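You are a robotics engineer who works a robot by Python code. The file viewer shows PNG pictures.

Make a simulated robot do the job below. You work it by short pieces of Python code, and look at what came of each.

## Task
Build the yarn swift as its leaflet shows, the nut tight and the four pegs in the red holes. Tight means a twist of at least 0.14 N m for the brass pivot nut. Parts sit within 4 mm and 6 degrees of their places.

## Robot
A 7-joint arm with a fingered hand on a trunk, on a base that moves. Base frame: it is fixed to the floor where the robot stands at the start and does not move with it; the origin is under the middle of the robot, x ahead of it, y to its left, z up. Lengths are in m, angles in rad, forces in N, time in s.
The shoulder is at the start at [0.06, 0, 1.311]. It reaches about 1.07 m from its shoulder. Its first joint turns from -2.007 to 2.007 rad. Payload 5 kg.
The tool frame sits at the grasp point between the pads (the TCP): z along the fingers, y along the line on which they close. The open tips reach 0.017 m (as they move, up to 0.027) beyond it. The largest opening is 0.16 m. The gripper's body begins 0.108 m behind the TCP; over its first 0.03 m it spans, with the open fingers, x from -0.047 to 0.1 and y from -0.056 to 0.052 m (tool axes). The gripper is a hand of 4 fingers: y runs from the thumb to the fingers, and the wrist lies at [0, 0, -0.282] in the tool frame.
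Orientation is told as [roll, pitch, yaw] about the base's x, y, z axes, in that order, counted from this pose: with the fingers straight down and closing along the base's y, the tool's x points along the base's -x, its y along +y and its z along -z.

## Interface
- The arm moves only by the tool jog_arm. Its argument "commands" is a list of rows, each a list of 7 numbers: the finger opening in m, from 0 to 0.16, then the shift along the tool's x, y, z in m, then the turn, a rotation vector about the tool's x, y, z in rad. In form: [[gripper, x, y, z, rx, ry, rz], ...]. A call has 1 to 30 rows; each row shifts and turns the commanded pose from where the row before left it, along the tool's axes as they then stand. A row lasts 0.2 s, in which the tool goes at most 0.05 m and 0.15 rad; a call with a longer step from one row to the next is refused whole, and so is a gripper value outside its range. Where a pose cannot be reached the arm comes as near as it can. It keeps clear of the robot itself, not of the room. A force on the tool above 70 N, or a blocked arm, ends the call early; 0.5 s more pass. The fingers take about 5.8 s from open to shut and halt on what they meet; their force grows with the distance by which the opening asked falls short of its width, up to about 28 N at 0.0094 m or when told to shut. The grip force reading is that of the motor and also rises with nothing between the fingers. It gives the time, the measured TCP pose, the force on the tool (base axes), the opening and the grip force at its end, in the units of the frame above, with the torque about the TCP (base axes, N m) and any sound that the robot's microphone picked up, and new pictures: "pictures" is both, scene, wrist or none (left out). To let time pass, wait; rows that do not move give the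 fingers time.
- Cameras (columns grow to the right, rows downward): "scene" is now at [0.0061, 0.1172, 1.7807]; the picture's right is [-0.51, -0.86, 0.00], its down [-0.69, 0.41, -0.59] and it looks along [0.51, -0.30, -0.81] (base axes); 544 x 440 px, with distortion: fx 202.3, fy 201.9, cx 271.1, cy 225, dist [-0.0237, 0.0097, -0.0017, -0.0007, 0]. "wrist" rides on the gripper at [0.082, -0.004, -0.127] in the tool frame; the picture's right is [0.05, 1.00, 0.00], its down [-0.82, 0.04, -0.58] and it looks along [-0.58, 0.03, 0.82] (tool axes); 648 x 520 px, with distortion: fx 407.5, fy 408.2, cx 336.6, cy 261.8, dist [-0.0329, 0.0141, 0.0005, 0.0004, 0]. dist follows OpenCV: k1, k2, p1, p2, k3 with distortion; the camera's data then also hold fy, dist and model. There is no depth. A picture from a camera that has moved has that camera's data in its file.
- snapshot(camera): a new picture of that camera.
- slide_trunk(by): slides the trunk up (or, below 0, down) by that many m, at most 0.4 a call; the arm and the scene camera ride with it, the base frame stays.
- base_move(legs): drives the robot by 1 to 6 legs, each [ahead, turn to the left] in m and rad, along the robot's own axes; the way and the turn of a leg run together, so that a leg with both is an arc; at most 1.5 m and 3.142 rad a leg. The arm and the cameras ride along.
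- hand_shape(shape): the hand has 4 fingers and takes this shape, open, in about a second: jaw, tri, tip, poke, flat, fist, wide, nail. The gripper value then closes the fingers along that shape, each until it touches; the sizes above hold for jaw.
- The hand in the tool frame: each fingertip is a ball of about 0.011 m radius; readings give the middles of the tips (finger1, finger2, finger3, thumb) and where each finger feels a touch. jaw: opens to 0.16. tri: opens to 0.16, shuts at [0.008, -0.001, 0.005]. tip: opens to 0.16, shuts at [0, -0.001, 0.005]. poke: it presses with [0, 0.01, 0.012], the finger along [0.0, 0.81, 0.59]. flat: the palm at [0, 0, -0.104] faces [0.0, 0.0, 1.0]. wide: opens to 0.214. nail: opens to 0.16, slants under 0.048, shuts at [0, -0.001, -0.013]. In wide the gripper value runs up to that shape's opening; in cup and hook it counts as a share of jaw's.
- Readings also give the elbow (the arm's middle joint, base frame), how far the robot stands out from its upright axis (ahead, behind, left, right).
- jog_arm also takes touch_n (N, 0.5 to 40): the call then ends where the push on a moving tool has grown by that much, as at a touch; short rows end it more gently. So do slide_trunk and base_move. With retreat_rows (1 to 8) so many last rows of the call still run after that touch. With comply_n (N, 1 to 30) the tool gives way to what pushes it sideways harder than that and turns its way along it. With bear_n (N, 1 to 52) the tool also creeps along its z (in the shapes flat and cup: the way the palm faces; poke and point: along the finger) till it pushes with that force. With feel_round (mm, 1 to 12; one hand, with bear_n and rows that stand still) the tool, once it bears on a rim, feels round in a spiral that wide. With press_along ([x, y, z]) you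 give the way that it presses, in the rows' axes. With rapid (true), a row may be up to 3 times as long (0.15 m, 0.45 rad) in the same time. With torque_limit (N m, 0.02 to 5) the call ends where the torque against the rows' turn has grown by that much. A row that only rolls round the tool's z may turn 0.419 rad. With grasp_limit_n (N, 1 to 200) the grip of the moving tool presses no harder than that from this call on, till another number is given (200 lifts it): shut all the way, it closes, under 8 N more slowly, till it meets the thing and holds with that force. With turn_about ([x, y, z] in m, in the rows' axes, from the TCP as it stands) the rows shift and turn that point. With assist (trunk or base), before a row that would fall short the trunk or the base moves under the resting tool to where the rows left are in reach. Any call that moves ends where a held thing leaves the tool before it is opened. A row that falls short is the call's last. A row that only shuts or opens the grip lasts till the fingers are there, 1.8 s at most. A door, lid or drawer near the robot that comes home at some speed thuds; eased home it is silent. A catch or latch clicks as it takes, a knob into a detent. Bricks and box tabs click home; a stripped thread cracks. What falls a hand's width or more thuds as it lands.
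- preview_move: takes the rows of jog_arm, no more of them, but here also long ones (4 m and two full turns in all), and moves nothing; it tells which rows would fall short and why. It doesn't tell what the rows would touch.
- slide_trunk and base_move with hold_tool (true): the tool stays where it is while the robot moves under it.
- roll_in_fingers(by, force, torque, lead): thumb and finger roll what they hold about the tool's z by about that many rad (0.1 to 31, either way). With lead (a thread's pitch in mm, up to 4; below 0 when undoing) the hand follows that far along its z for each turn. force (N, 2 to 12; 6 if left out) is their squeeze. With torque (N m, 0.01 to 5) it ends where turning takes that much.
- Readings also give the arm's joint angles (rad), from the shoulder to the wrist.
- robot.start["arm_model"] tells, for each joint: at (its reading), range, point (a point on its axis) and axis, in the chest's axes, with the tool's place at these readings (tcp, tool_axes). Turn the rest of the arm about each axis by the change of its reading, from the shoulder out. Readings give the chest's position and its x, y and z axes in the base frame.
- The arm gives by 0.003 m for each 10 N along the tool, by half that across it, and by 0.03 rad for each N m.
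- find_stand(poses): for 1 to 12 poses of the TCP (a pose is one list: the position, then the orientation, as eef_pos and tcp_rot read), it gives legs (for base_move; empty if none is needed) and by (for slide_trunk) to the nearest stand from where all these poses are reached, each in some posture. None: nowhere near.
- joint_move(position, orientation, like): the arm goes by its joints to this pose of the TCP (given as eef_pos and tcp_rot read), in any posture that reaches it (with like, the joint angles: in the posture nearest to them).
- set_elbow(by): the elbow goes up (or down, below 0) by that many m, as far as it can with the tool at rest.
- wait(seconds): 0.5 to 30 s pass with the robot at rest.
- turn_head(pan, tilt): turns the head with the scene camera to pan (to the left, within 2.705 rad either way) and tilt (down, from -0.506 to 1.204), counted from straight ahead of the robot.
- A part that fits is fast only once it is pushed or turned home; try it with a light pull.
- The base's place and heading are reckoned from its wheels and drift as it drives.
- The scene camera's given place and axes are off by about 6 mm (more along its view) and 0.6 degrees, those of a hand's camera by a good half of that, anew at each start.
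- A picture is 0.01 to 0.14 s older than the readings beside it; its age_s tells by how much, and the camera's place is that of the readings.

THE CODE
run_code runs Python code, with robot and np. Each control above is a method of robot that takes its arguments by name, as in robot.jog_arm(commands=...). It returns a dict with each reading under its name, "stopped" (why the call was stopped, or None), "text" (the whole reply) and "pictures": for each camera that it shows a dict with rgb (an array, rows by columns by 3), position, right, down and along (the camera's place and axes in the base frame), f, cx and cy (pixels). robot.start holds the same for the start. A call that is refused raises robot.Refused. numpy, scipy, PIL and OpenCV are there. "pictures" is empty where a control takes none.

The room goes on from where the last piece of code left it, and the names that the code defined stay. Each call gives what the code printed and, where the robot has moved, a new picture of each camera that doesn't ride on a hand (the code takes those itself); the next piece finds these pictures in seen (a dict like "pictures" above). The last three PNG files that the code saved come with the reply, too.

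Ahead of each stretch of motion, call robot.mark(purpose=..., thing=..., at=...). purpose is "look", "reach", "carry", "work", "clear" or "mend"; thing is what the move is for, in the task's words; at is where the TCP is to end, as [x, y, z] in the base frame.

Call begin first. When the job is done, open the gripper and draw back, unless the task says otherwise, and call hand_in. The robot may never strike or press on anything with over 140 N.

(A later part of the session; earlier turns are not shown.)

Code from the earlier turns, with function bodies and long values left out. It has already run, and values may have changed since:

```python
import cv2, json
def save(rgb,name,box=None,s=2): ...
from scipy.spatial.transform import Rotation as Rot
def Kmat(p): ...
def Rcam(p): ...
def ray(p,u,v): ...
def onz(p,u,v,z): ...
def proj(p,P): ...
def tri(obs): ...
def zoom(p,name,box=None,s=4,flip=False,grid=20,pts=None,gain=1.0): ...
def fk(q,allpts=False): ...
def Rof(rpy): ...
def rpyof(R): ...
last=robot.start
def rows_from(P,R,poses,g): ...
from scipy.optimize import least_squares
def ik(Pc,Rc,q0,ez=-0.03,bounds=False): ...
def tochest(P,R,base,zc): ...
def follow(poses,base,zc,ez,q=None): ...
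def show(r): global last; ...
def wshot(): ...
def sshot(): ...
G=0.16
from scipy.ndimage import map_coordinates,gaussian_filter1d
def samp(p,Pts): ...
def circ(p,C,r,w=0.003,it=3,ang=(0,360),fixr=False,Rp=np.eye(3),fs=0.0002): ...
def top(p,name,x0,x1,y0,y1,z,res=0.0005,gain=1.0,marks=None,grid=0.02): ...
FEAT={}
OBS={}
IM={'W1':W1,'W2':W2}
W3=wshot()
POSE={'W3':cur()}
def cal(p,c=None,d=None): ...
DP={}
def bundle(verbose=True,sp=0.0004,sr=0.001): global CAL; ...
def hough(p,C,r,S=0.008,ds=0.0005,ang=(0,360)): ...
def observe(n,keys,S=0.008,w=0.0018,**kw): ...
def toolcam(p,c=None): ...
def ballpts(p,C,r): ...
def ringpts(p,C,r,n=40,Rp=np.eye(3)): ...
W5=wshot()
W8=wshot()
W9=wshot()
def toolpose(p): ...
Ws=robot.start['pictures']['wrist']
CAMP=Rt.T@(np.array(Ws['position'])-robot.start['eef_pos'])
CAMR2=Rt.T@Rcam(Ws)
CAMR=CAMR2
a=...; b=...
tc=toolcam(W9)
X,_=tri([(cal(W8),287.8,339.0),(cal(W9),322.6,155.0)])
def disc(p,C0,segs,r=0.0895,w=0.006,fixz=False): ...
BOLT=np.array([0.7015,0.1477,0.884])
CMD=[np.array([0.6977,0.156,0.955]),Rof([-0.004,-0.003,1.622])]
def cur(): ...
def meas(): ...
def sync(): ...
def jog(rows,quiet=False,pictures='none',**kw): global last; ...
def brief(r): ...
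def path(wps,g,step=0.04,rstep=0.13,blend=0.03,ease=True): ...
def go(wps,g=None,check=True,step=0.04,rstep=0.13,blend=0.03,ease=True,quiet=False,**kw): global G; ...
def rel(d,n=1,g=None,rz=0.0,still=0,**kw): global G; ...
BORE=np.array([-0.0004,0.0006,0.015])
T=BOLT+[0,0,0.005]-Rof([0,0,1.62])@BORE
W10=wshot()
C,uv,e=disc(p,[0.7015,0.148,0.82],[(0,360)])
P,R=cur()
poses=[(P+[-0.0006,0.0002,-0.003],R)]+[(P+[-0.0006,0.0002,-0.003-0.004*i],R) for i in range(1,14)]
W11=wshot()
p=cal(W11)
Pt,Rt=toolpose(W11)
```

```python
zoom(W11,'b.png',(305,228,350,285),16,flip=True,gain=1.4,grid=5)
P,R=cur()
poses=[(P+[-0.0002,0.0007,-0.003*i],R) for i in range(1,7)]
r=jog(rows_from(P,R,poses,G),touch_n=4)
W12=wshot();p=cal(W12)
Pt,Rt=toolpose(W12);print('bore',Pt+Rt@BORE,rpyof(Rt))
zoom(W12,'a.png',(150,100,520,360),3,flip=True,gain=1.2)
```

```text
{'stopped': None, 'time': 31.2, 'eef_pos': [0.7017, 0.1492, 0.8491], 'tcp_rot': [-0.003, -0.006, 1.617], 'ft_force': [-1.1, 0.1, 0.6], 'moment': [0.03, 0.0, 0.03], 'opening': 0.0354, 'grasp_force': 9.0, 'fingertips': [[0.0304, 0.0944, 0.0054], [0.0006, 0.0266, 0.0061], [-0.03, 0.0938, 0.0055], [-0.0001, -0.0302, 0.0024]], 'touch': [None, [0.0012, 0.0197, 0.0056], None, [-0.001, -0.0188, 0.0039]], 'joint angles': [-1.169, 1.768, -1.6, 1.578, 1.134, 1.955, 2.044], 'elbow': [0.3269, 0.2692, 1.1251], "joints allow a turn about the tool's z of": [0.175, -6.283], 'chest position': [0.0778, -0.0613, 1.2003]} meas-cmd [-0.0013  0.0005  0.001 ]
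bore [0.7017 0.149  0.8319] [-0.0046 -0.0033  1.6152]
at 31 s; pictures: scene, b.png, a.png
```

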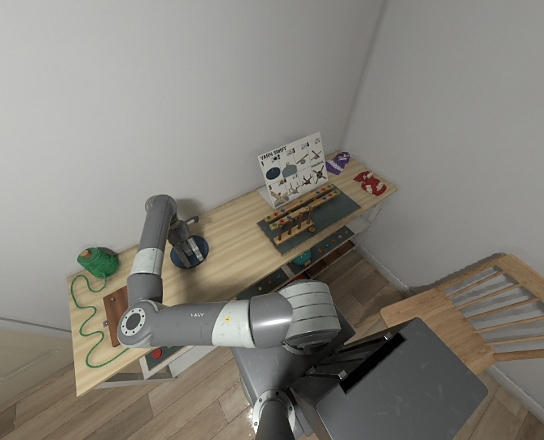

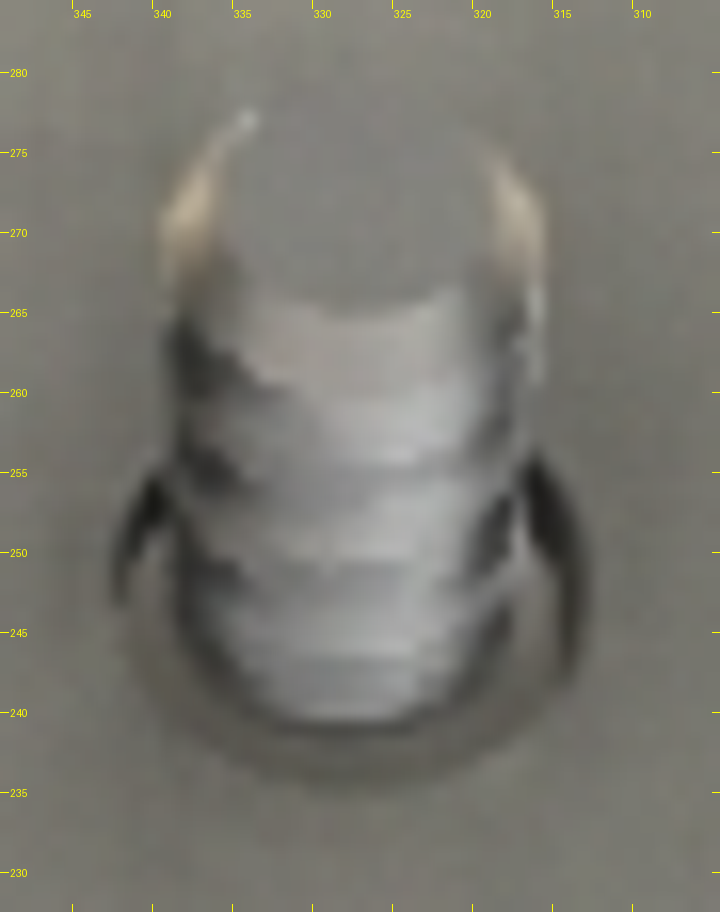

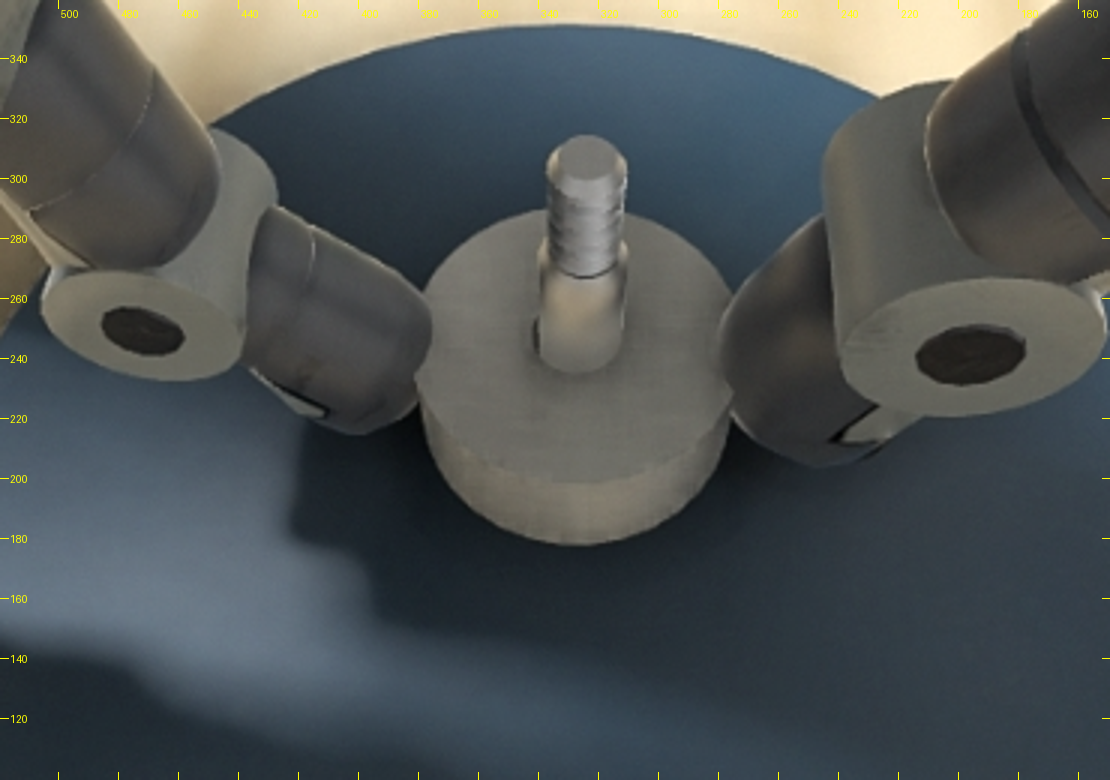

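```python
r=rel([-0.0003,0,-0.006],4,touch_n=3)
W13=wshot();p=cal(W13)
Pt,Rt=toolpose(W13);print('bore',Pt+Rt@BORE,rpyof(Rt))
zoom(W13,'a.png',(250,160,410,340),6,flip=True,gain=1.3,grid=10)
```

```text
{'stopped': "stopped in row 3: the force on the tool changed by as much as was asked; the commanded pose now lies on the row's line, as far along as the tool got", 'time': 32.3, 'eef_pos': [0.7018, 0.1495, 0.8487], 'tcp_rot': [-0.003, -0.004, 1.617], 'ft_force': [-0.7, -0.6, 1.2], 'moment': [-0.02, 0.05, 0.02], 'opening': 0.0362, 'grasp_force': 8.4, 'fingertips': [[0.0304, 0.0944, 0.0054], [0.0006, 0.0266, 0.0061], [-0.03, 0.0938, 0.0055], [-0.0001, -0.0302, 0.0024]], 'touch': [None, [0.001, 0.0191, 0.0065], None, [-0.0007, -0.0199, 0.0046]], 'joint angles': [-1.169, 1.768, -1.6, 1.576, 1.136, 1.953, 2.047], 'elbow': [0.3269, 0.2692, 1.1251], "joints allow a turn about the tool's z of": [0.175, -6.283], 'chest position': [0.0777, -0.0614, 1.2004]} meas-cmd [0. 0. 0.]
bore [0.7018 0.1493 0.8315] [-0.005  -0.0021  1.6154]
at 32 s; pictures: scene, a.png
```

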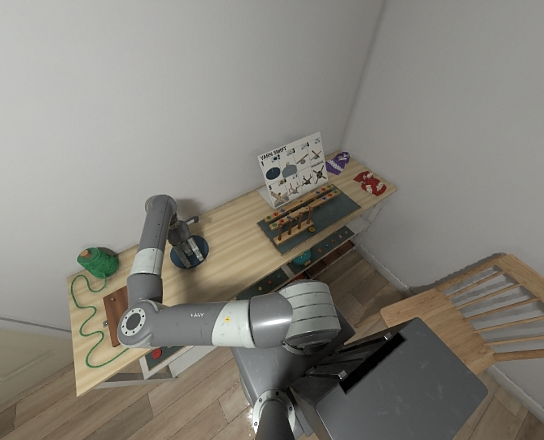

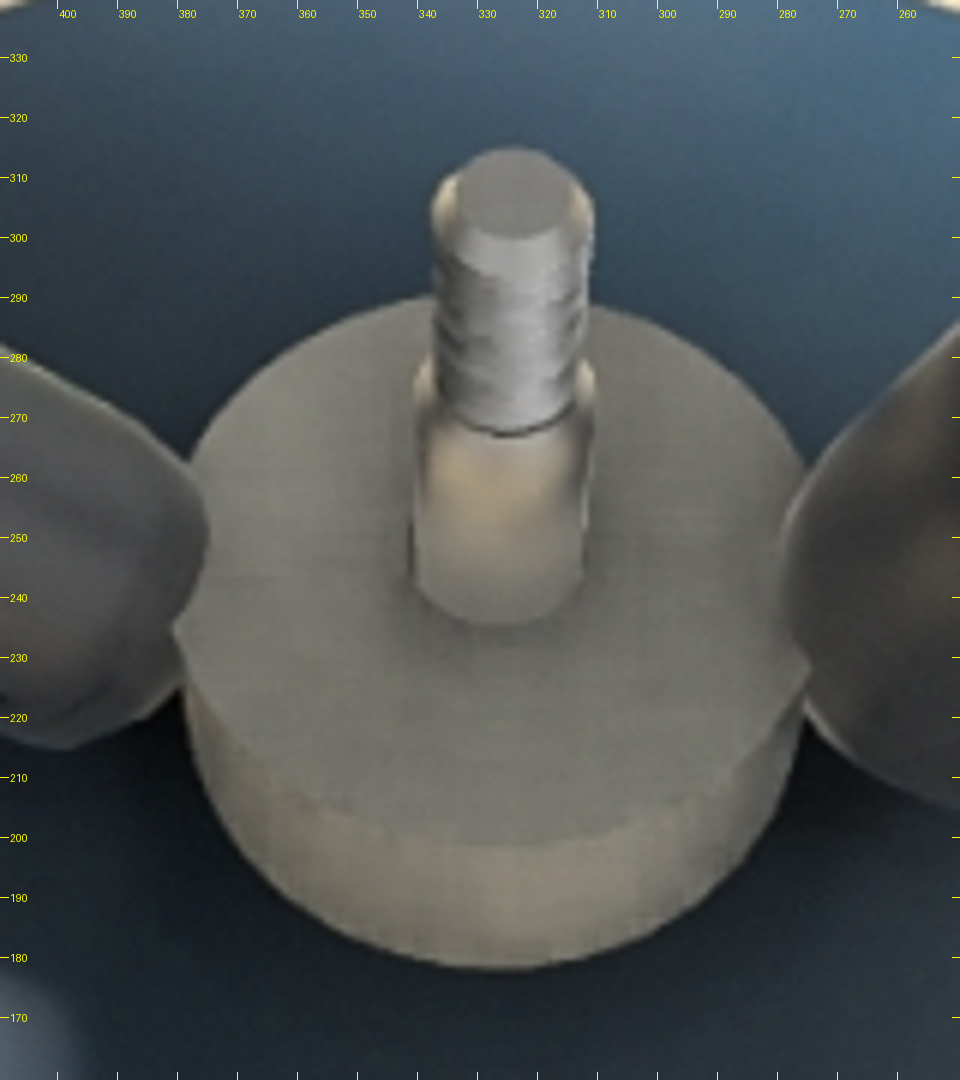

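```python
def onx(p,u,v,x):
    o,d=ray(p,u,v);return o+d*(x-o[0])/d[0]
tc=toolcam(W13)
for n,uv,tip in (('th.16',(40,236),(-0.0924,0.0042)),('th.08',(138.5,240),(-0.0531,0.004)),('th.066',(153.5,241),(-0.046,0.0035)),('th.035',(195,241),(-0.030,0.0038)),('f.16',(603,268),(0.0904,0.0062)),('f.066',(517,255.5),(0.0429,0.0055)),('f.035',(471,249),(0.0266,0.0061))):
    s=n
    for x in (0.011,0.013,0.015):
        H=onx(tc,*uv,x);d=H[1:]-tip;s+='  x%.3f hub %s len %.4f ang %.0f'%(x,np.round(H[1:],4),np.linalg.norm(d),np.degrees(np.arctan2(-d[1],abs(d[0]))))
    print(s)
zoom(W5,'a.png',(90,180,270,360),5,flip=True,gain=1.8,pts=np.r_[ballpts(tc,[0,-0.0419,0.004],0.011),[proj(tc,[0,-0.0419,0.004])]])
zoom(W5,'b.png',(390,180,570,360),5,flip=True,gain=1.8,pts=np.r_[ballpts(tc,[0,0.0393,0.0059],0.011),[proj(tc,[0,0.0393,0.0059])]])
top(cal(W3,d=DP['W3']),'c.png',0.56,0.76,-0.76,-0.40,0.8424,res=0.0003,gain=1.4)
```

```text
th.16  x0.011 hub [-0.0882 -0.0194] len 0.0240 ang 80  x0.013 hub [-0.0857 -0.0224] len 0.0275 ang 76  x0.015 hub [-0.0832 -0.0254] len 0.0310 ang 73
th.08  x0.011 hub [-0.0578 -0.0192] len 0.0237 ang 79  x0.013 hub [-0.0561 -0.0222] len 0.0264 ang 83  x0.015 hub [-0.0545 -0.0252] len 0.0293 ang 87
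th.066  x0.011 hub [-0.0531 -0.0194] len 0.0240 ang 73  x0.013 hub [-0.0516 -0.0224] len 0.0265 ang 78  x0.015 hub [-0.0501 -0.0254] len 0.0292 ang 82
th.035  x0.011 hub [-0.0405 -0.0184] len 0.0245 ang 65  x0.013 hub [-0.0394 -0.0214] len 0.0269 ang 70  x0.015 hub [-0.0382 -0.0244] len 0.0294 ang 74
f.16  x0.011 hub [ 0.088  -0.0229] len 0.0292 ang 85  x0.013 hub [ 0.0855 -0.0258] len 0.0324 ang 81  x0.015 hub [ 0.083  -0.0287] len 0.0357 ang 78
f.066  x0.011 hub [ 0.0618 -0.0181] len 0.0303 ang 51  x0.013 hub [ 0.0601 -0.0212] len 0.0317 ang 57  x0.015 hub [ 0.0583 -0.0242] len 0.0335 ang 63
f.035  x0.011 hub [ 0.0475 -0.0156] len 0.0301 ang 46  x0.013 hub [ 0.0461 -0.0187] len 0.0316 ang 52  x0.015 hub [ 0.0448 -0.0218] len 0.0333 ang 57
at 32 s; pictures: a.png, b.png, c.png
```

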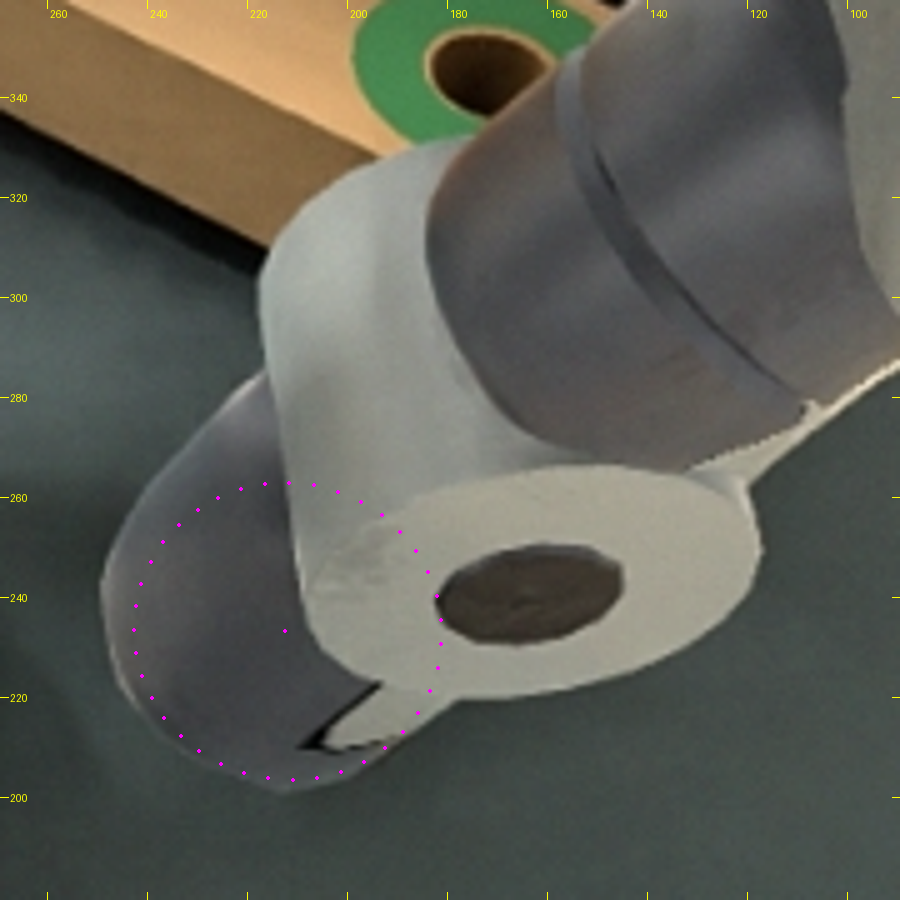

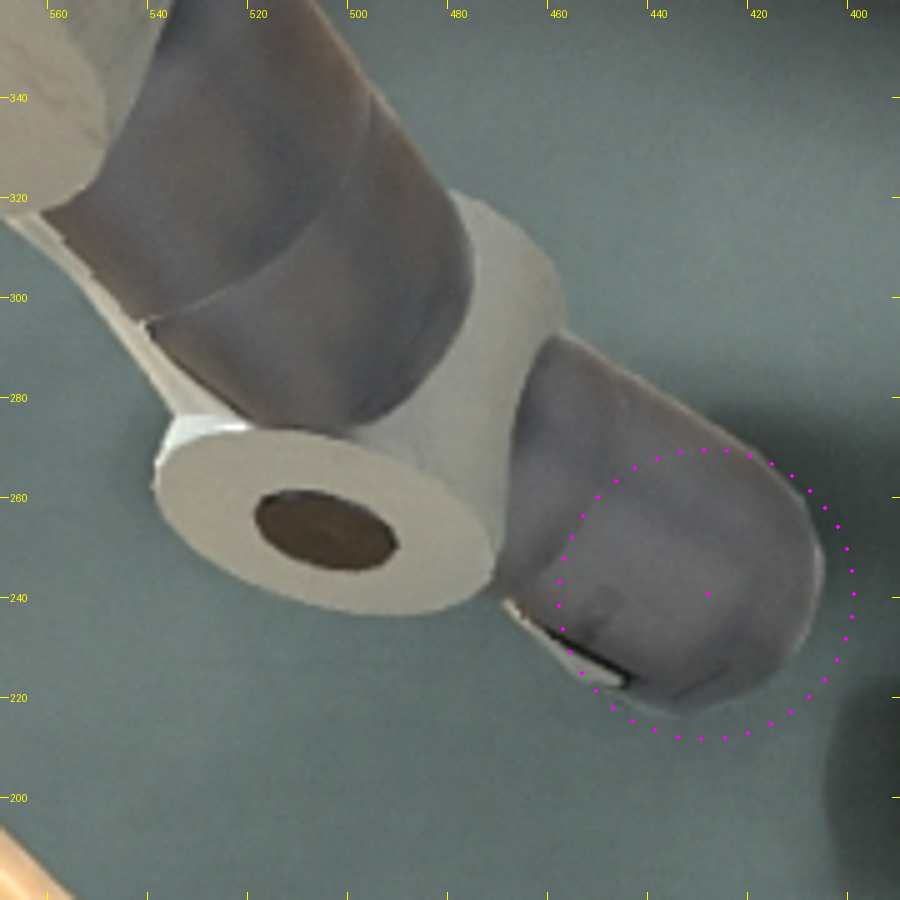

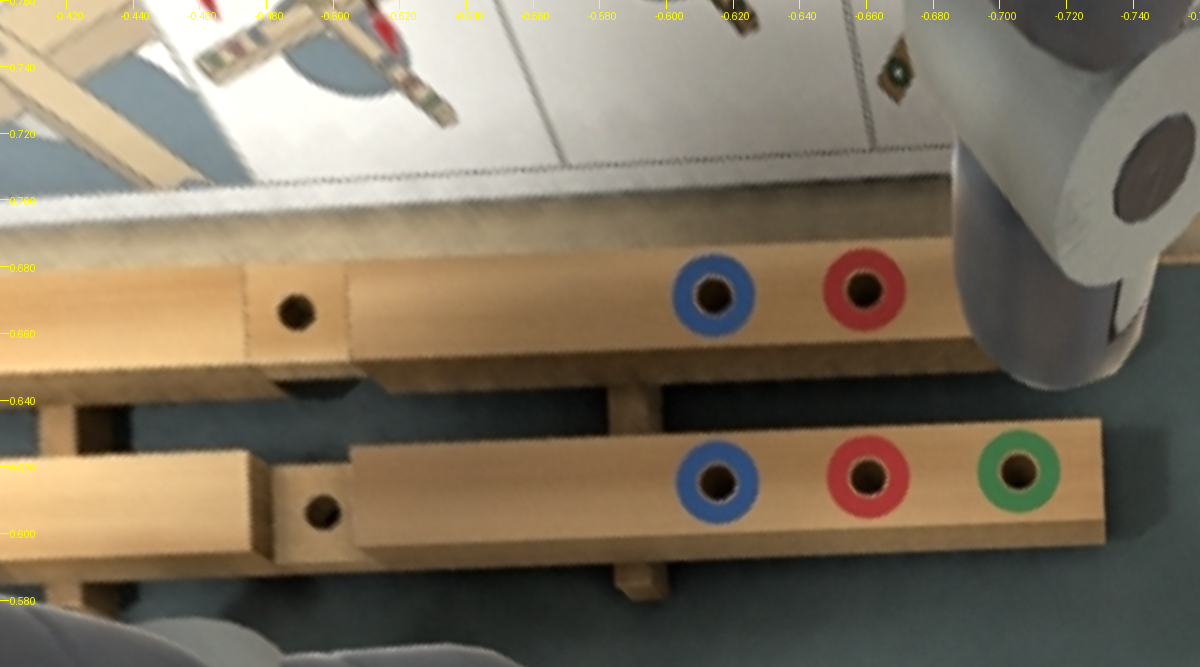

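```python
c1,c2,c3=[cal(IM[n],d=DP[n]) for n in ('W1','W2','W3')]
for o in ([(c1,423.5,369.5),(c2,473.5,274)],[(c1,141,371),(c2,167.5,263.5)],[(c1,352,475.5),(c2,395.5,375),(c3,340,488)],[(c1,277,475.5),(c2,318.5,373),(c3,253,460)],[(c1,202,476),(c2,239.5,371),(c3,155,425)]): print(tri(o))
for x in (0.015,0.018,0.021): print('thumb hub',onx(tc,22,318,x),onx(tc,105,330,x),'finger hub',onx(tc,569,339,x-0.004),onx(tc,525,322,x-0.004))
print('peg4 top',tri([(c1,388.5,353),(c2,486.5,244)]))
print('support',onz(c1,255,308,0.826),onz(c1,398,309,0.826),onz(c2,307,197,0.826))
Sx=seen['scene'];zoom(Sx,'a.png',(150,205,225,275),12,grid=10)
```

```text
(array([ 0.7166, -0.3461,  0.8107]), [array([-0.1, -0.4]), array([0.1, 0.4])])
(array([ 0.7494, -0.7687,  0.804 ]), [array([0.1, 0.2]), array([-0.1, -0.2])])
(array([ 0.7872, -0.4512,  0.9308]), [array([-0.7, -2.1]), array([ 0.6, -0.6]), array([-0.8,  3.4])])
(array([ 0.7993, -0.5505,  0.9289]), [array([-0.1, -0.7]), array([0. , 0.1]), array([-0.2,  0.7])])
(array([ 0.8   , -0.6506,  0.9329]), [array([-0.4, -0.1]), array([0.6, 0.5]), array([-0. , -0.6])])
thumb hub [ 0.015  -0.0675 -0.059 ] [ 0.015  -0.0476 -0.0616] finger hub [ 0.011   0.0617 -0.0547] [ 0.011   0.0526 -0.0491]
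thumb hub [ 0.018  -0.0645 -0.062 ] [ 0.018  -0.0455 -0.0644] finger hub [ 0.014   0.0591 -0.0577] [ 0.014   0.0503 -0.0524]
thumb hub [ 0.021  -0.0614 -0.065 ] [ 0.021  -0.0433 -0.0673] finger hub [ 0.017   0.0565 -0.0607] [ 0.017   0.0481 -0.0556]
peg4 top (array([ 0.5305, -0.4341,  0.9503]), [array([-0.1, -0.3]), array([0.1, 0.3])])
support [ 0.5935 -0.5811  0.826 ] [ 0.5872 -0.4026  0.826 ] [ 0.5967 -0.5819  0.826 ]
at 32 s; pictures: a.png
```

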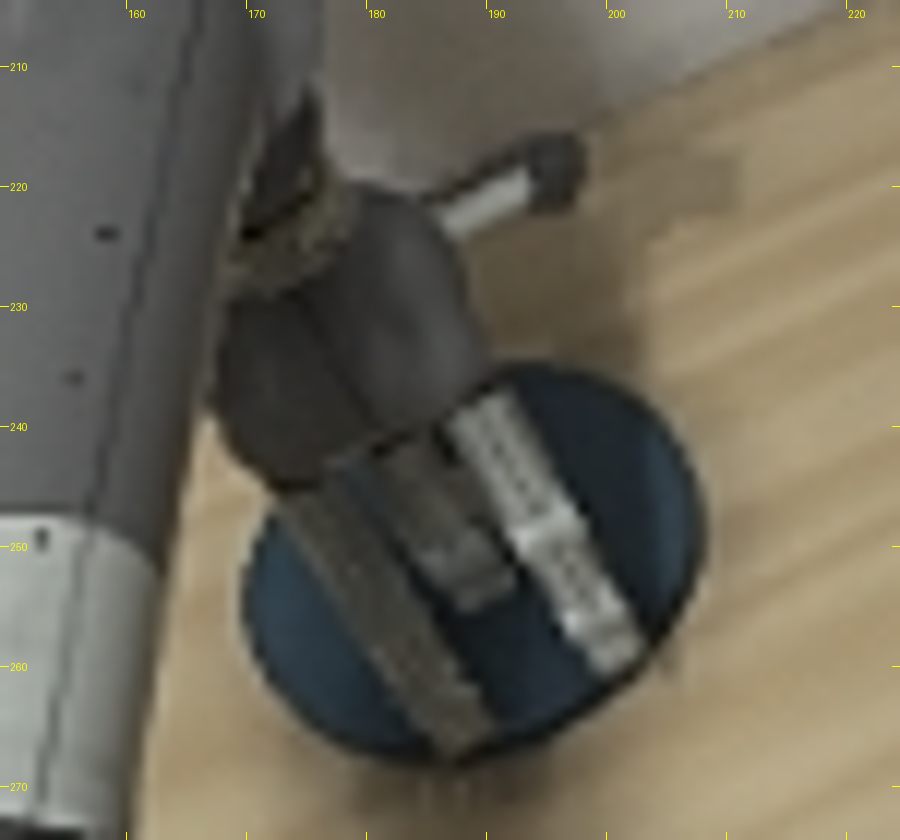

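```python
def prev(wps):
    P,R=cur();return robot.preview_move(commands=path(wps,G,0.1,0.3,0.03,False))['text'].split('\n')[0]
print(prev([([0.70,0.149,0.93],[0,0,1.62]),([0.662,0.105,0.92],[0,0,0.84]),([0.662,0.105,0.865],[0,0,0.84])]))
print(prev([([0.70,0.149,0.93],[0,0,1.62]),([0.738,0.116,0.92],[0,0,2.41]),([0.738,0.116,0.865],[0,0,2.41])]))
print(prev([([0.70,0.149,0.93],[0,0,1.62]),([0.742,0.193,0.92],[0,0,3.98]),([0.742,0.193,0.865],[0,0,3.98])]))
robot.mark(purpose='clear',thing='spacer of the yarn swift',at=[0.695,0.12,0.94])
r=rel([0,0,0],1,g=0.052,quiet=True)
P,R=cur()
r=go([([P[0],P[1],0.905],[0,0,1.62]),([0.695,0.12,0.945],[0,0,1.62])],step=0.03)
W14=wshot();IM['W14']=W14
zoom(W14,'a.png',None,1.6,flip=True,gain=1.1)
```

```text
every row is in reach
every row is in reach
every row is in reach
{'stopped': None, 'time': 35.3, 'eef_pos': [0.6982, 0.1199, 0.942], 'tcp_rot': [-0.001, 0.002, 1.616], 'ft_force': [-0.2, 0.0, 0.3], 'moment': [0.02, 0.01, 0.0], 'opening': 0.0522, 'grasp_force': 0.1, 'fingertips': [[0.03, 0.1237, -0.0142], [-0.0005, 0.0361, 0.0057], [-0.0302, 0.1238, -0.0146], [-0.0002, -0.0379, 0.0042]], 'joint angles': [-1.154, 1.6, -1.644, 1.644, 0.922, 2.019, 1.923], 'elbow': [0.3329, 0.2735, 1.1953], "joints allow a turn about the tool's z of": [1.222, -6.283], 'chest position': [0.0767, -0.061, 1.2059]} meas-cmd [ 0.0032 -0.0001 -0.003 ]
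at 35 s; pictures: scene, a.png
```

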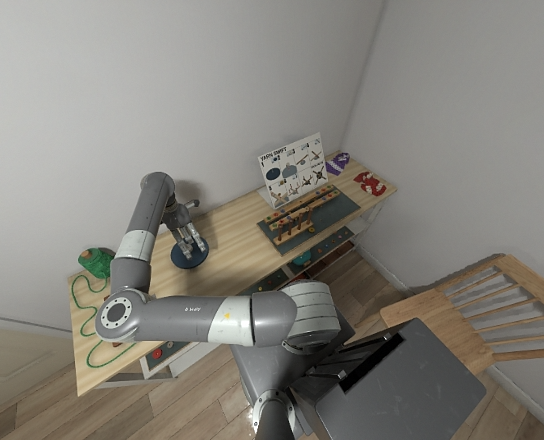

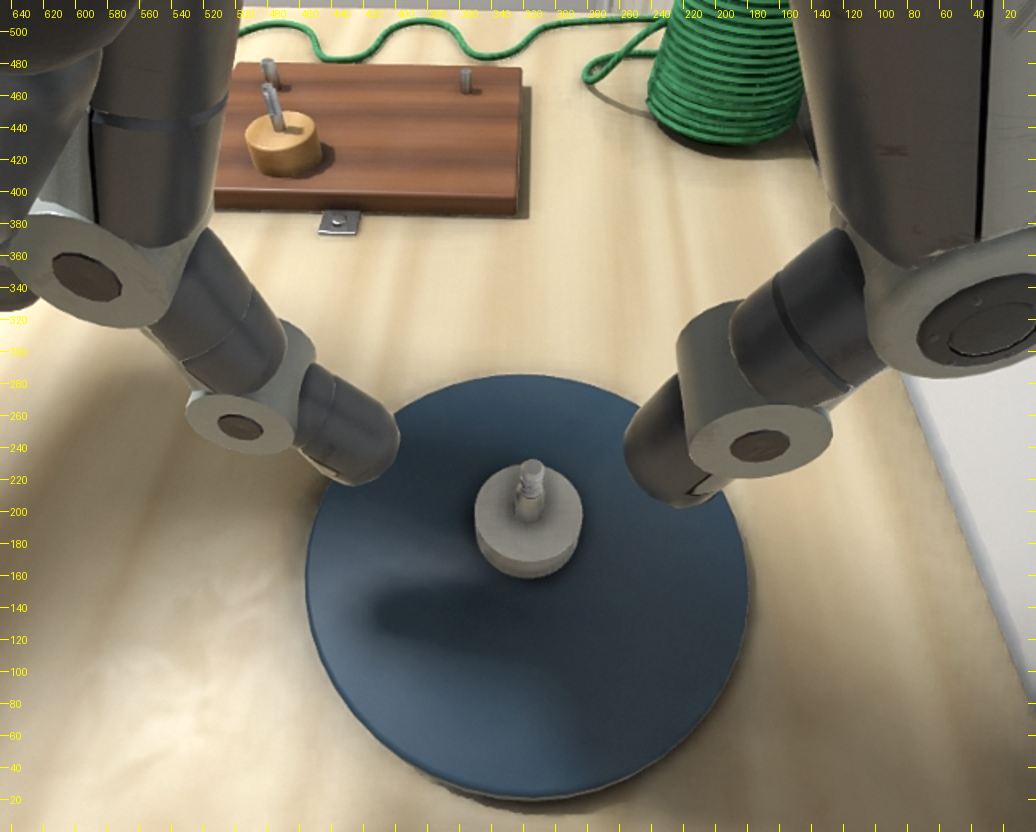

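```python
robot.mark(purpose='reach',thing='lower arm of the yarn swift (notch up)',at=[0.61,-0.539,0.842])
r=robot.hand_shape(shape='jaw');last=r
YA=1.608
r=go([([0.66,-0.06,1.01],[0,0,YA]),([0.612,-0.50,1.01],[0,0,YA]),([0.608,-0.54,0.975],[0,0,YA]),([0.608,-0.54,0.92],[0,0,YA])],g=0.04,blend=0.05)
W15=wshot();IM['W15']=W15
zoom(W15,'a.png',None,1.8,flip=True,gain=1.2)
```

```text
{'stopped': None, 'time': 40.8, 'eef_pos': [0.6095, -0.5404, 0.9186], 'tcp_rot': [-0.002, 0.0, 1.609], 'ft_force': [-0.5, -0.4, -0.1], 'moment': [0.02, 0.0, 0.02], 'opening': 0.0416, 'grasp_force': 0.1, 'fingertips': [[0.0301, 0.0302, 0.0054], [-0.0002, 0.0294, 0.0058], [-0.0302, 0.0307, 0.0057], [-0.0008, -0.0331, 0.0041]], 'joint angles': [0.145, 1.452, -1.4, 1.281, 0.874, 1.738, 1.152], 'elbow': [0.5127, -0.1598, 1.246], "joints allow a turn about the tool's z of": [2.094, -5.236], 'chest position': [0.0767, -0.0615, 1.2057]} meas-cmd [ 0.0015 -0.0004 -0.0014]
at 41 s; pictures: scene, a.png
```

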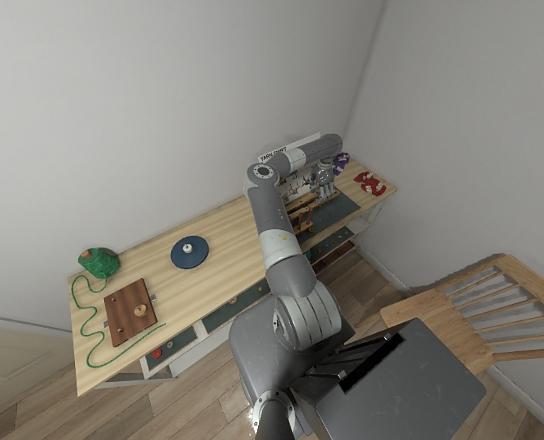

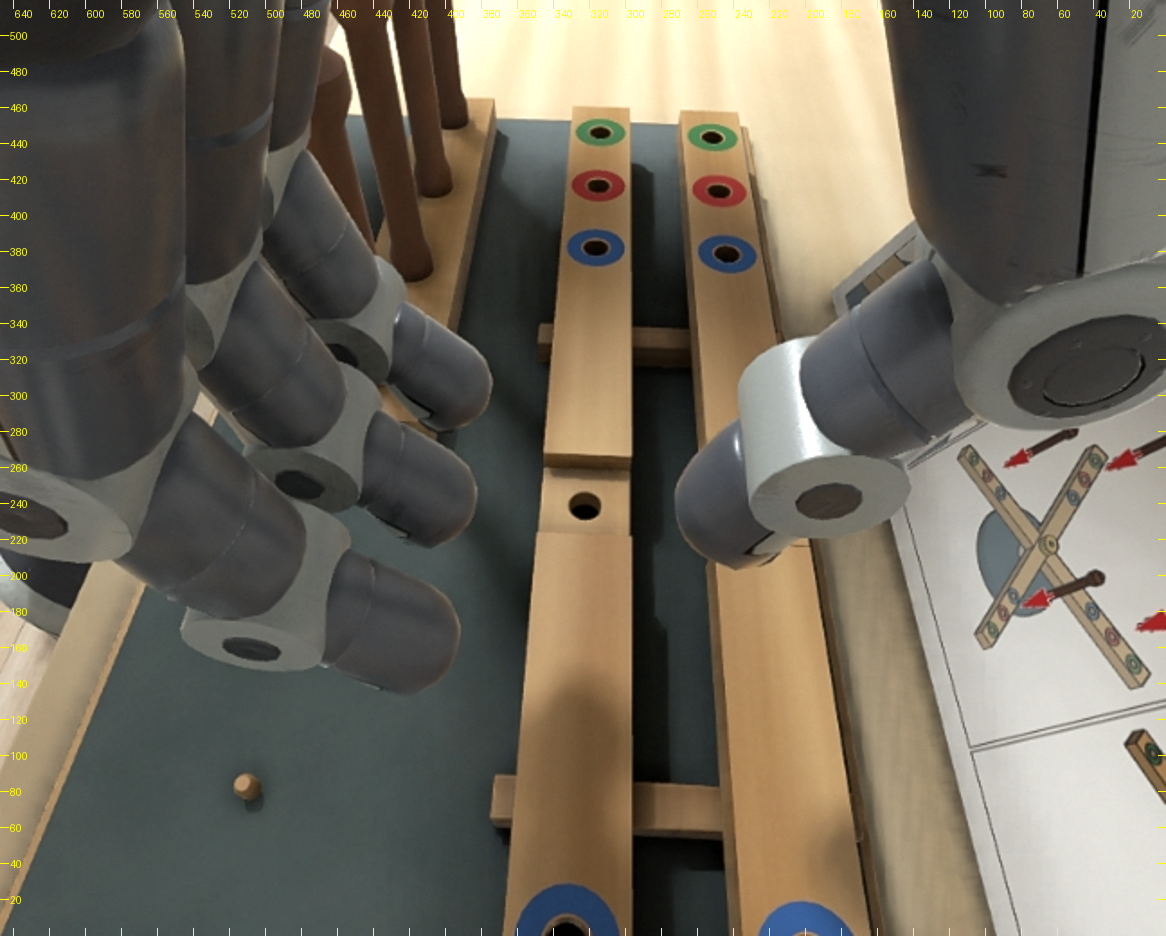

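```python
p=cal(W15)
for k,uv in {'NLb':(316.5,382),'NLr':(315,416.5),'NLg':(314,446),'FLr':(248,413.5),'FLg':(252,443.5)}.items(): FEAT[k]=[onz(p,*uv,0.843),0.0123]
for k in ('NRb','NRr','NRg','FRb','FRr','FRg','FLb'): FEAT[k][1]=0.0123
FEAT['Nc'][1]=FEAT['Fc'][1]=0.0054
observe('W15',['NLb','NLr','NLg','FLr','FLg','FLb','Nc'],S=0.006)
observe('W1',['NLb','FLg'],S=0.007);observe('W3',['NLb','FLr','FLg'],S=0.007)
bundle(True,sp=0.001,sr=0.002)
```

```text
W15 NLb [0.0001 0.     0.    ] r 0.0123 e 0.00007 [316.3 382. ] 
W15 NLr [0.0001 0.     0.    ] r 0.0123 e 0.00010 [314.9 416.5] 
W15 NLg [ 0.0003 -0.      0.    ] r 0.0124 e 0.00007 [313.7 446. ] 
W15 FLr [ 0.0002 -0.0001  0.    ] r 0.0124 e 0.00010 [247.7 413.4] 
W15 FLg [ 0.0004 -0.0004  0.    ] r 0.0124 e 0.00007 [251.5 443.2] 
W15 FLb [-0.0017  0.0003  0.    ] r 0.0124 e 0.00007 [243.4 378.5] 
W15 Nc [-0.0011  0.0002  0.    ] r 0.0055 e 0.00004 [322.4 238.4] 
W1 NLb [0.0009 0.0003 0.    ] r 0.0123 e 0.00011 [427.7 330.3] 
W1 FLg [ 0.0009 -0.0001  0.    ] r 0.0123 e 0.00010 [489.  360.5] 
W3 NLb [-0.0005 -0.0003  0.    ] r 0.0123 e 0.00010 [507.  372.2] 
W3 FLr [-0.0003 -0.0007  0.    ] r 0.0123 e 0.00010 [492.2 411.6] 
W3 FLg [ 0.0001 -0.0016  0.    ] r 0.0119 e 0.00011 [515.2 425.1] 
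CAL [-0.0005  0.0028  0.0009 -0.0024  0.002  -0.0028] sd [0.0015 0.0014 0.0028 0.0029 0.0032 0.0039] rms 0.30200260580866684 max 1.2174173172959615
W1 [ 0.0001 -0.     -0.      0.0002 -0.0001 -0.0006]
W15 [ 0.0001 -0.      0.0003 -0.0003  0.     -0.0016]
W2 [ 0.0005 -0.      0.0003  0.0006 -0.001  -0.0005]
W3 [ 0.0012  0.0002 -0.0001  0.0003 -0.0009  0.0001]
W4 [-0.001  -0.0005  0.0003 -0.0006  0.0005  0.0007]
W5 [-0.0008 -0.     -0.0003 -0.0003  0.0002  0.0006]
W6 [-0.0001  0.0004 -0.0005 -0.0003  0.0002  0.0017]
spacer [ 0.5325 -0.6866  0.8307] [0.0013 0.0013 0.0031]
nut [ 0.4867 -0.4284  0.8298] [0.0014 0.0011 0.0035]
NRb [ 0.6148 -0.6159  0.843 ] [0.0012 0.0013 0.0031]
NRr [ 0.6166 -0.661   0.8429] [0.0013 0.0013 0.0031]
NRg [ 0.6183 -0.7062  0.843 ] [0.0015 0.0014 0.0032]
FRb [ 0.6707 -0.6147  0.8431] [0.0014 0.0014 0.0031]
FRr [ 0.6725 -0.6598  0.843 ] [0.0015 0.0014 0.0031]
FRg [ 0.6746 -0.7051  0.8427] [0.0033 0.0019 0.0041]
FLb [ 0.6616 -0.3639  0.8427] [0.0014 0.0013 0.0032]
Fc [ 0.6657 -0.4895  0.8428] [0.0012 0.0012 0.0032]
Nc [ 0.6101 -0.4906  0.8344] [0.0011 0.0011 0.0031]
NLb [ 0.6055 -0.3651  0.8427] [0.0013 0.0012 0.0032]
FLr [ 0.66   -0.3183  0.8424] [0.0016 0.0019 0.0034]
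FLg [ 0.6583 -0.2734  0.8425] [0.0017 0.0015 0.0033]
at 41 s; pictures: none, as the robot has not moved
```

```python
Ra=Rof([0,0,YA]);Nc=FEAT['Nc'][0].copy()
T=Nc+Ra@np.array([0.046,0.003,0]);T[2]=0.863;print(T)
r=go([(T,[0,0,YA])],g=0.034,step=0.015)
W16=wshot();IM['W16']=W16
observe('W16',['NLb','NLr','FLr','FLb','Nc'],S=0.005)
def intool(n,k,z=None):
    p=cal(IM[n]);Pt,Rt=toolpose(IM[n]);return Rt.T@(onz(p,*OBS[(n,k)],FEAT[k][0][2] if z is None else z)-Pt)
for k in ('Nc','NLb','FLb'): 
    if ('W16',k) in OBS: print(k,intool('W16',k))
print(toolpose(W16)[0],rpyof(toolpose(W16)[1]))
zoom(W16,'a.png',None,1.8,flip=True,gain=1.2)
```

```text
[ 0.6088 -0.5367  0.863 ]
{'stopped': None, 'time': 42.4, 'eef_pos': [0.609, -0.5375, 0.8623], 'tcp_rot': [-0.002, -0.002, 1.607], 'ft_force': [-1.0, -0.1, 0.0], 'moment': [0.0, -0.02, 0.03], 'opening': 0.0334, 'grasp_force': 0.1, 'fingertips': [[0.0295, 0.0276, 0.0055], [0.0, 0.0276, 0.0062], [-0.0304, 0.0273, 0.0061], [-0.0001, -0.0286, 0.0031]], 'joint angles': [0.143, 1.538, -1.375, 1.283, 0.979, 1.67, 1.173], 'elbow': [0.5134, -0.1612, 1.2117], "joints allow a turn about the tool's z of": [1.92, -5.236], 'chest position': [0.0767, -0.0614, 1.2059]} meas-cmd [ 0.0002 -0.0008 -0.0007]
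W16 NLb [ 0.0014 -0.0008  0.    ] r 0.0124 e 0.00007 [311.8 449.4] 
W16 NLr [ 0.0024 -0.0013  0.    ] r 0.0124 e 0.00006 [310.6 483.1] 
W16 FLr [ 0.0012 -0.0008  0.    ] r 0.0124 e 0.00007 [232.8 480.1] 
W16 FLb [ 0.0011 -0.0009  0.    ] r 0.0123 e 0.00006 [226.  445.6] 
W16 Nc [ 0.0013 -0.0005  0.    ] r 0.0055 e 0.00004 [317.6 294.5] 
Nc [-0.0469 -0.0028  0.0279]
NLb [-0.1722 -0.0028  0.0194]
FLb [-0.1713 -0.0587  0.0195]
[ 0.6101 -0.538   0.8624] [-0.0011  0.0014  1.6061]
at 42 s; pictures: scene, a.png
```

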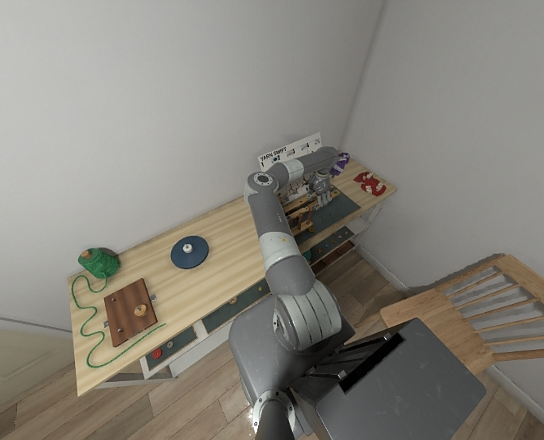

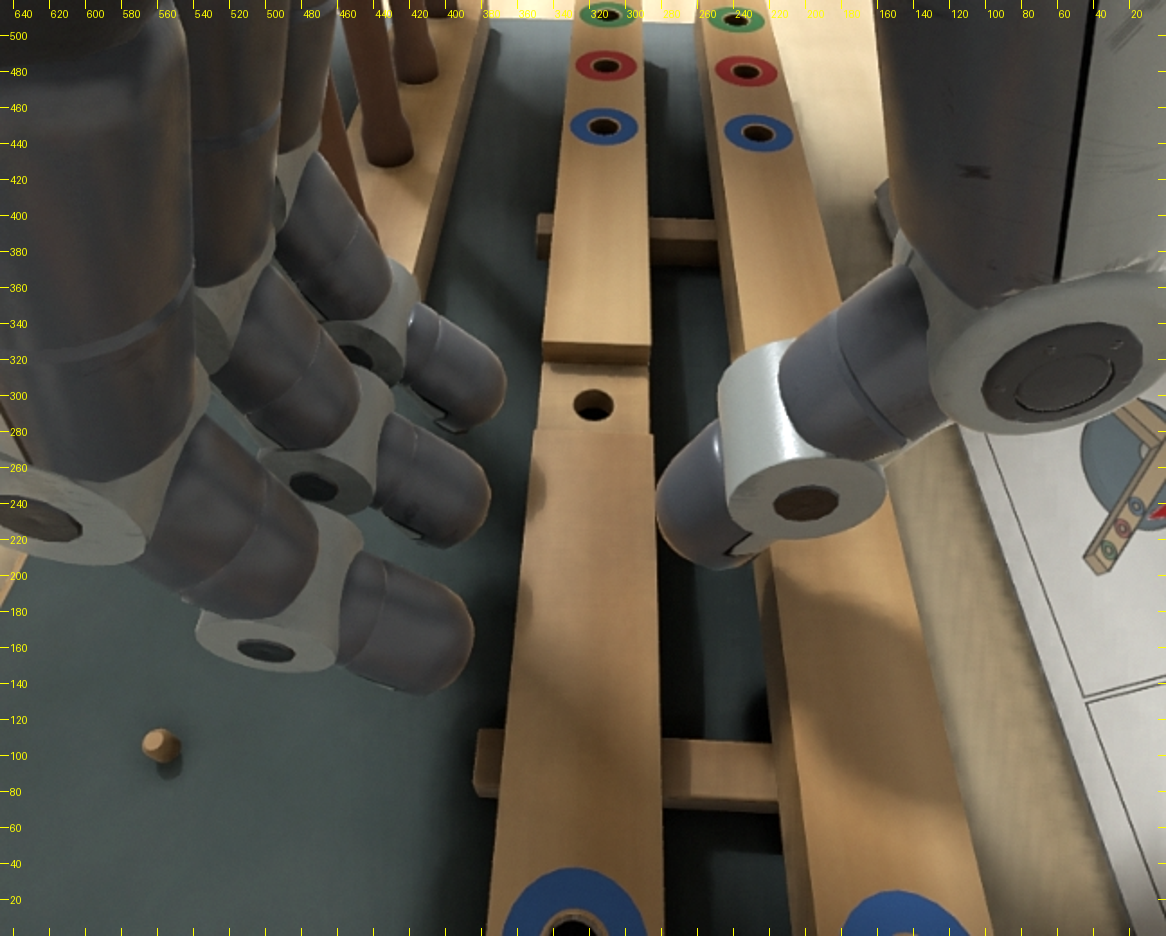

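```python
P,R=cur();d=R@np.array([-0.0008,-0.0009,0])
poses=[(P+d+[0,0,-z],R) for z in (0.003,0.007,0.011,0.014,0.017,0.020,0.0228)]
r=jog(rows_from(P,R,poses,G),touch_n=5)
W17=wshot();IM['W17']=W17
observe('W17',['NLb','FLb','Nc'],S=0.005)
for k in ('Nc','NLb','FLb'): 
    if ('W17',k) in OBS: print(k,intool('W17',k))
zoom(W17,'a.png',None,1.8,flip=True,gain=1.2)
```

```text
{'stopped': None, 'time': 44.3, 'eef_pos': [0.6085, -0.5367, 0.84], 'tcp_rot': [-0.002, -0.002, 1.607], 'ft_force': [-0.4, -1.0, 0.0], 'moment': [0.01, 0.02, 0.02], 'opening': 0.0335, 'grasp_force': 0.2, 'fingertips': [[0.0295, 0.0276, 0.0055], [0.0, 0.0276, 0.0062], [-0.0304, 0.0273, 0.0061], [-0.0001, -0.0286, 0.0031]], 'touch': [None, None, None, [-0.0006, -0.04, 0.0018]], 'joint angles': [0.145, 1.567, -1.356, 1.274, 1.016, 1.635, 1.19], 'elbow': [0.5123, -0.1607, 1.2], "joints allow a turn about the tool's z of": [1.92, -5.236], 'chest position': [0.0765, -0.0614, 1.2059]} meas-cmd [-0.0012 -0.0009 -0.0002]
W17 NLb [0.0003 0.0019 0.    ] r 0.0125 e 0.00006 [310.8 483.9] 
W17 FLb [0.0003 0.002  0.    ] r 0.0125 e 0.00007 [218.7 480. ] 
W17 Nc [-0.0005  0.001   0.    ] r 0.0056 e 0.00004 [319.2 325.5] 
Nc [-0.0463 -0.0013  0.0058]
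NLb [-0.1726 -0.0023 -0.0026]
FLb [-0.1718 -0.0584 -0.0024]
at 44 s; pictures: scene, a.png
```

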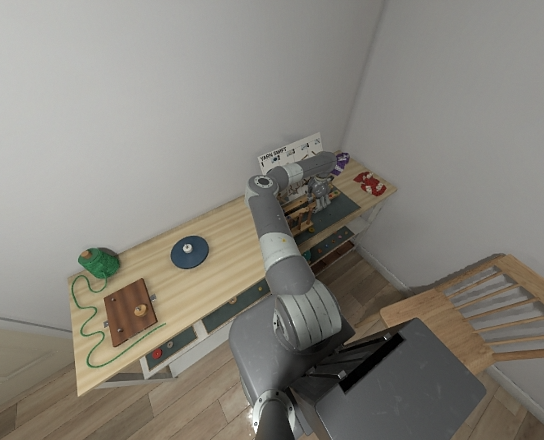

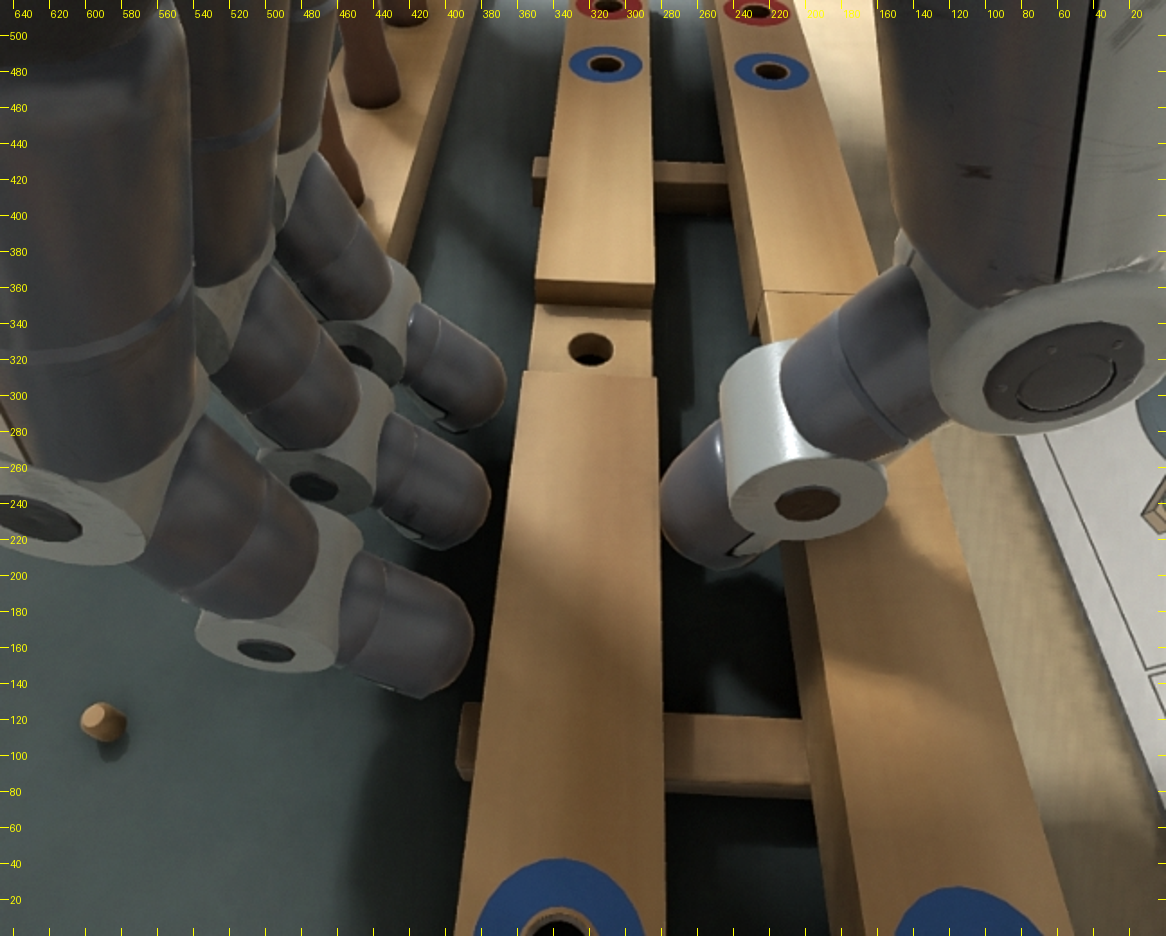

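```python
r=rel([0,0,0],1,g=0.0,still=3,grasp_limit_n=22)
W18=wshot();IM['W18']=W18
zoom(W18,'a.png',(150,0,560,520),2,flip=True,gain=1.2)
```

```text
{'stopped': None, 'time': 46.1, 'eef_pos': [0.6084, -0.5368, 0.8399], 'tcp_rot': [-0.002, 0.0, 1.607], 'ft_force': [-1.1, 0.4, -0.6], 'mean force': [-0.17, 0.17, 0.2], 'moment': [-0.01, -0.02, -0.04], 'opening': 0.0258, 'grasp_force': 22.2, 'fingertips': [[0.0296, 0.0225, 0.0062], [0.0002, 0.0228, 0.0071], [-0.0296, 0.0215, 0.0062], [-0.0005, -0.0256, 0.0036]], 'touch': [[0.0303, 0.0156, 0.0059], [-0.0001, 0.014, 0.0061], [-0.0308, 0.0136, 0.0065], [-0.0004, -0.0144, 0.0037]], 'joint angles': [0.145, 1.567, -1.356, 1.274, 1.016, 1.635, 1.19], 'elbow': [0.5123, -0.1607, 1.2], "joints allow a turn about the tool's z of": [1.92, -5.236], 'chest position': [0.0766, -0.0615, 1.2059]} meas-cmd [-0.0013 -0.001  -0.0003]
at 46 s; pictures: scene, a.png
```

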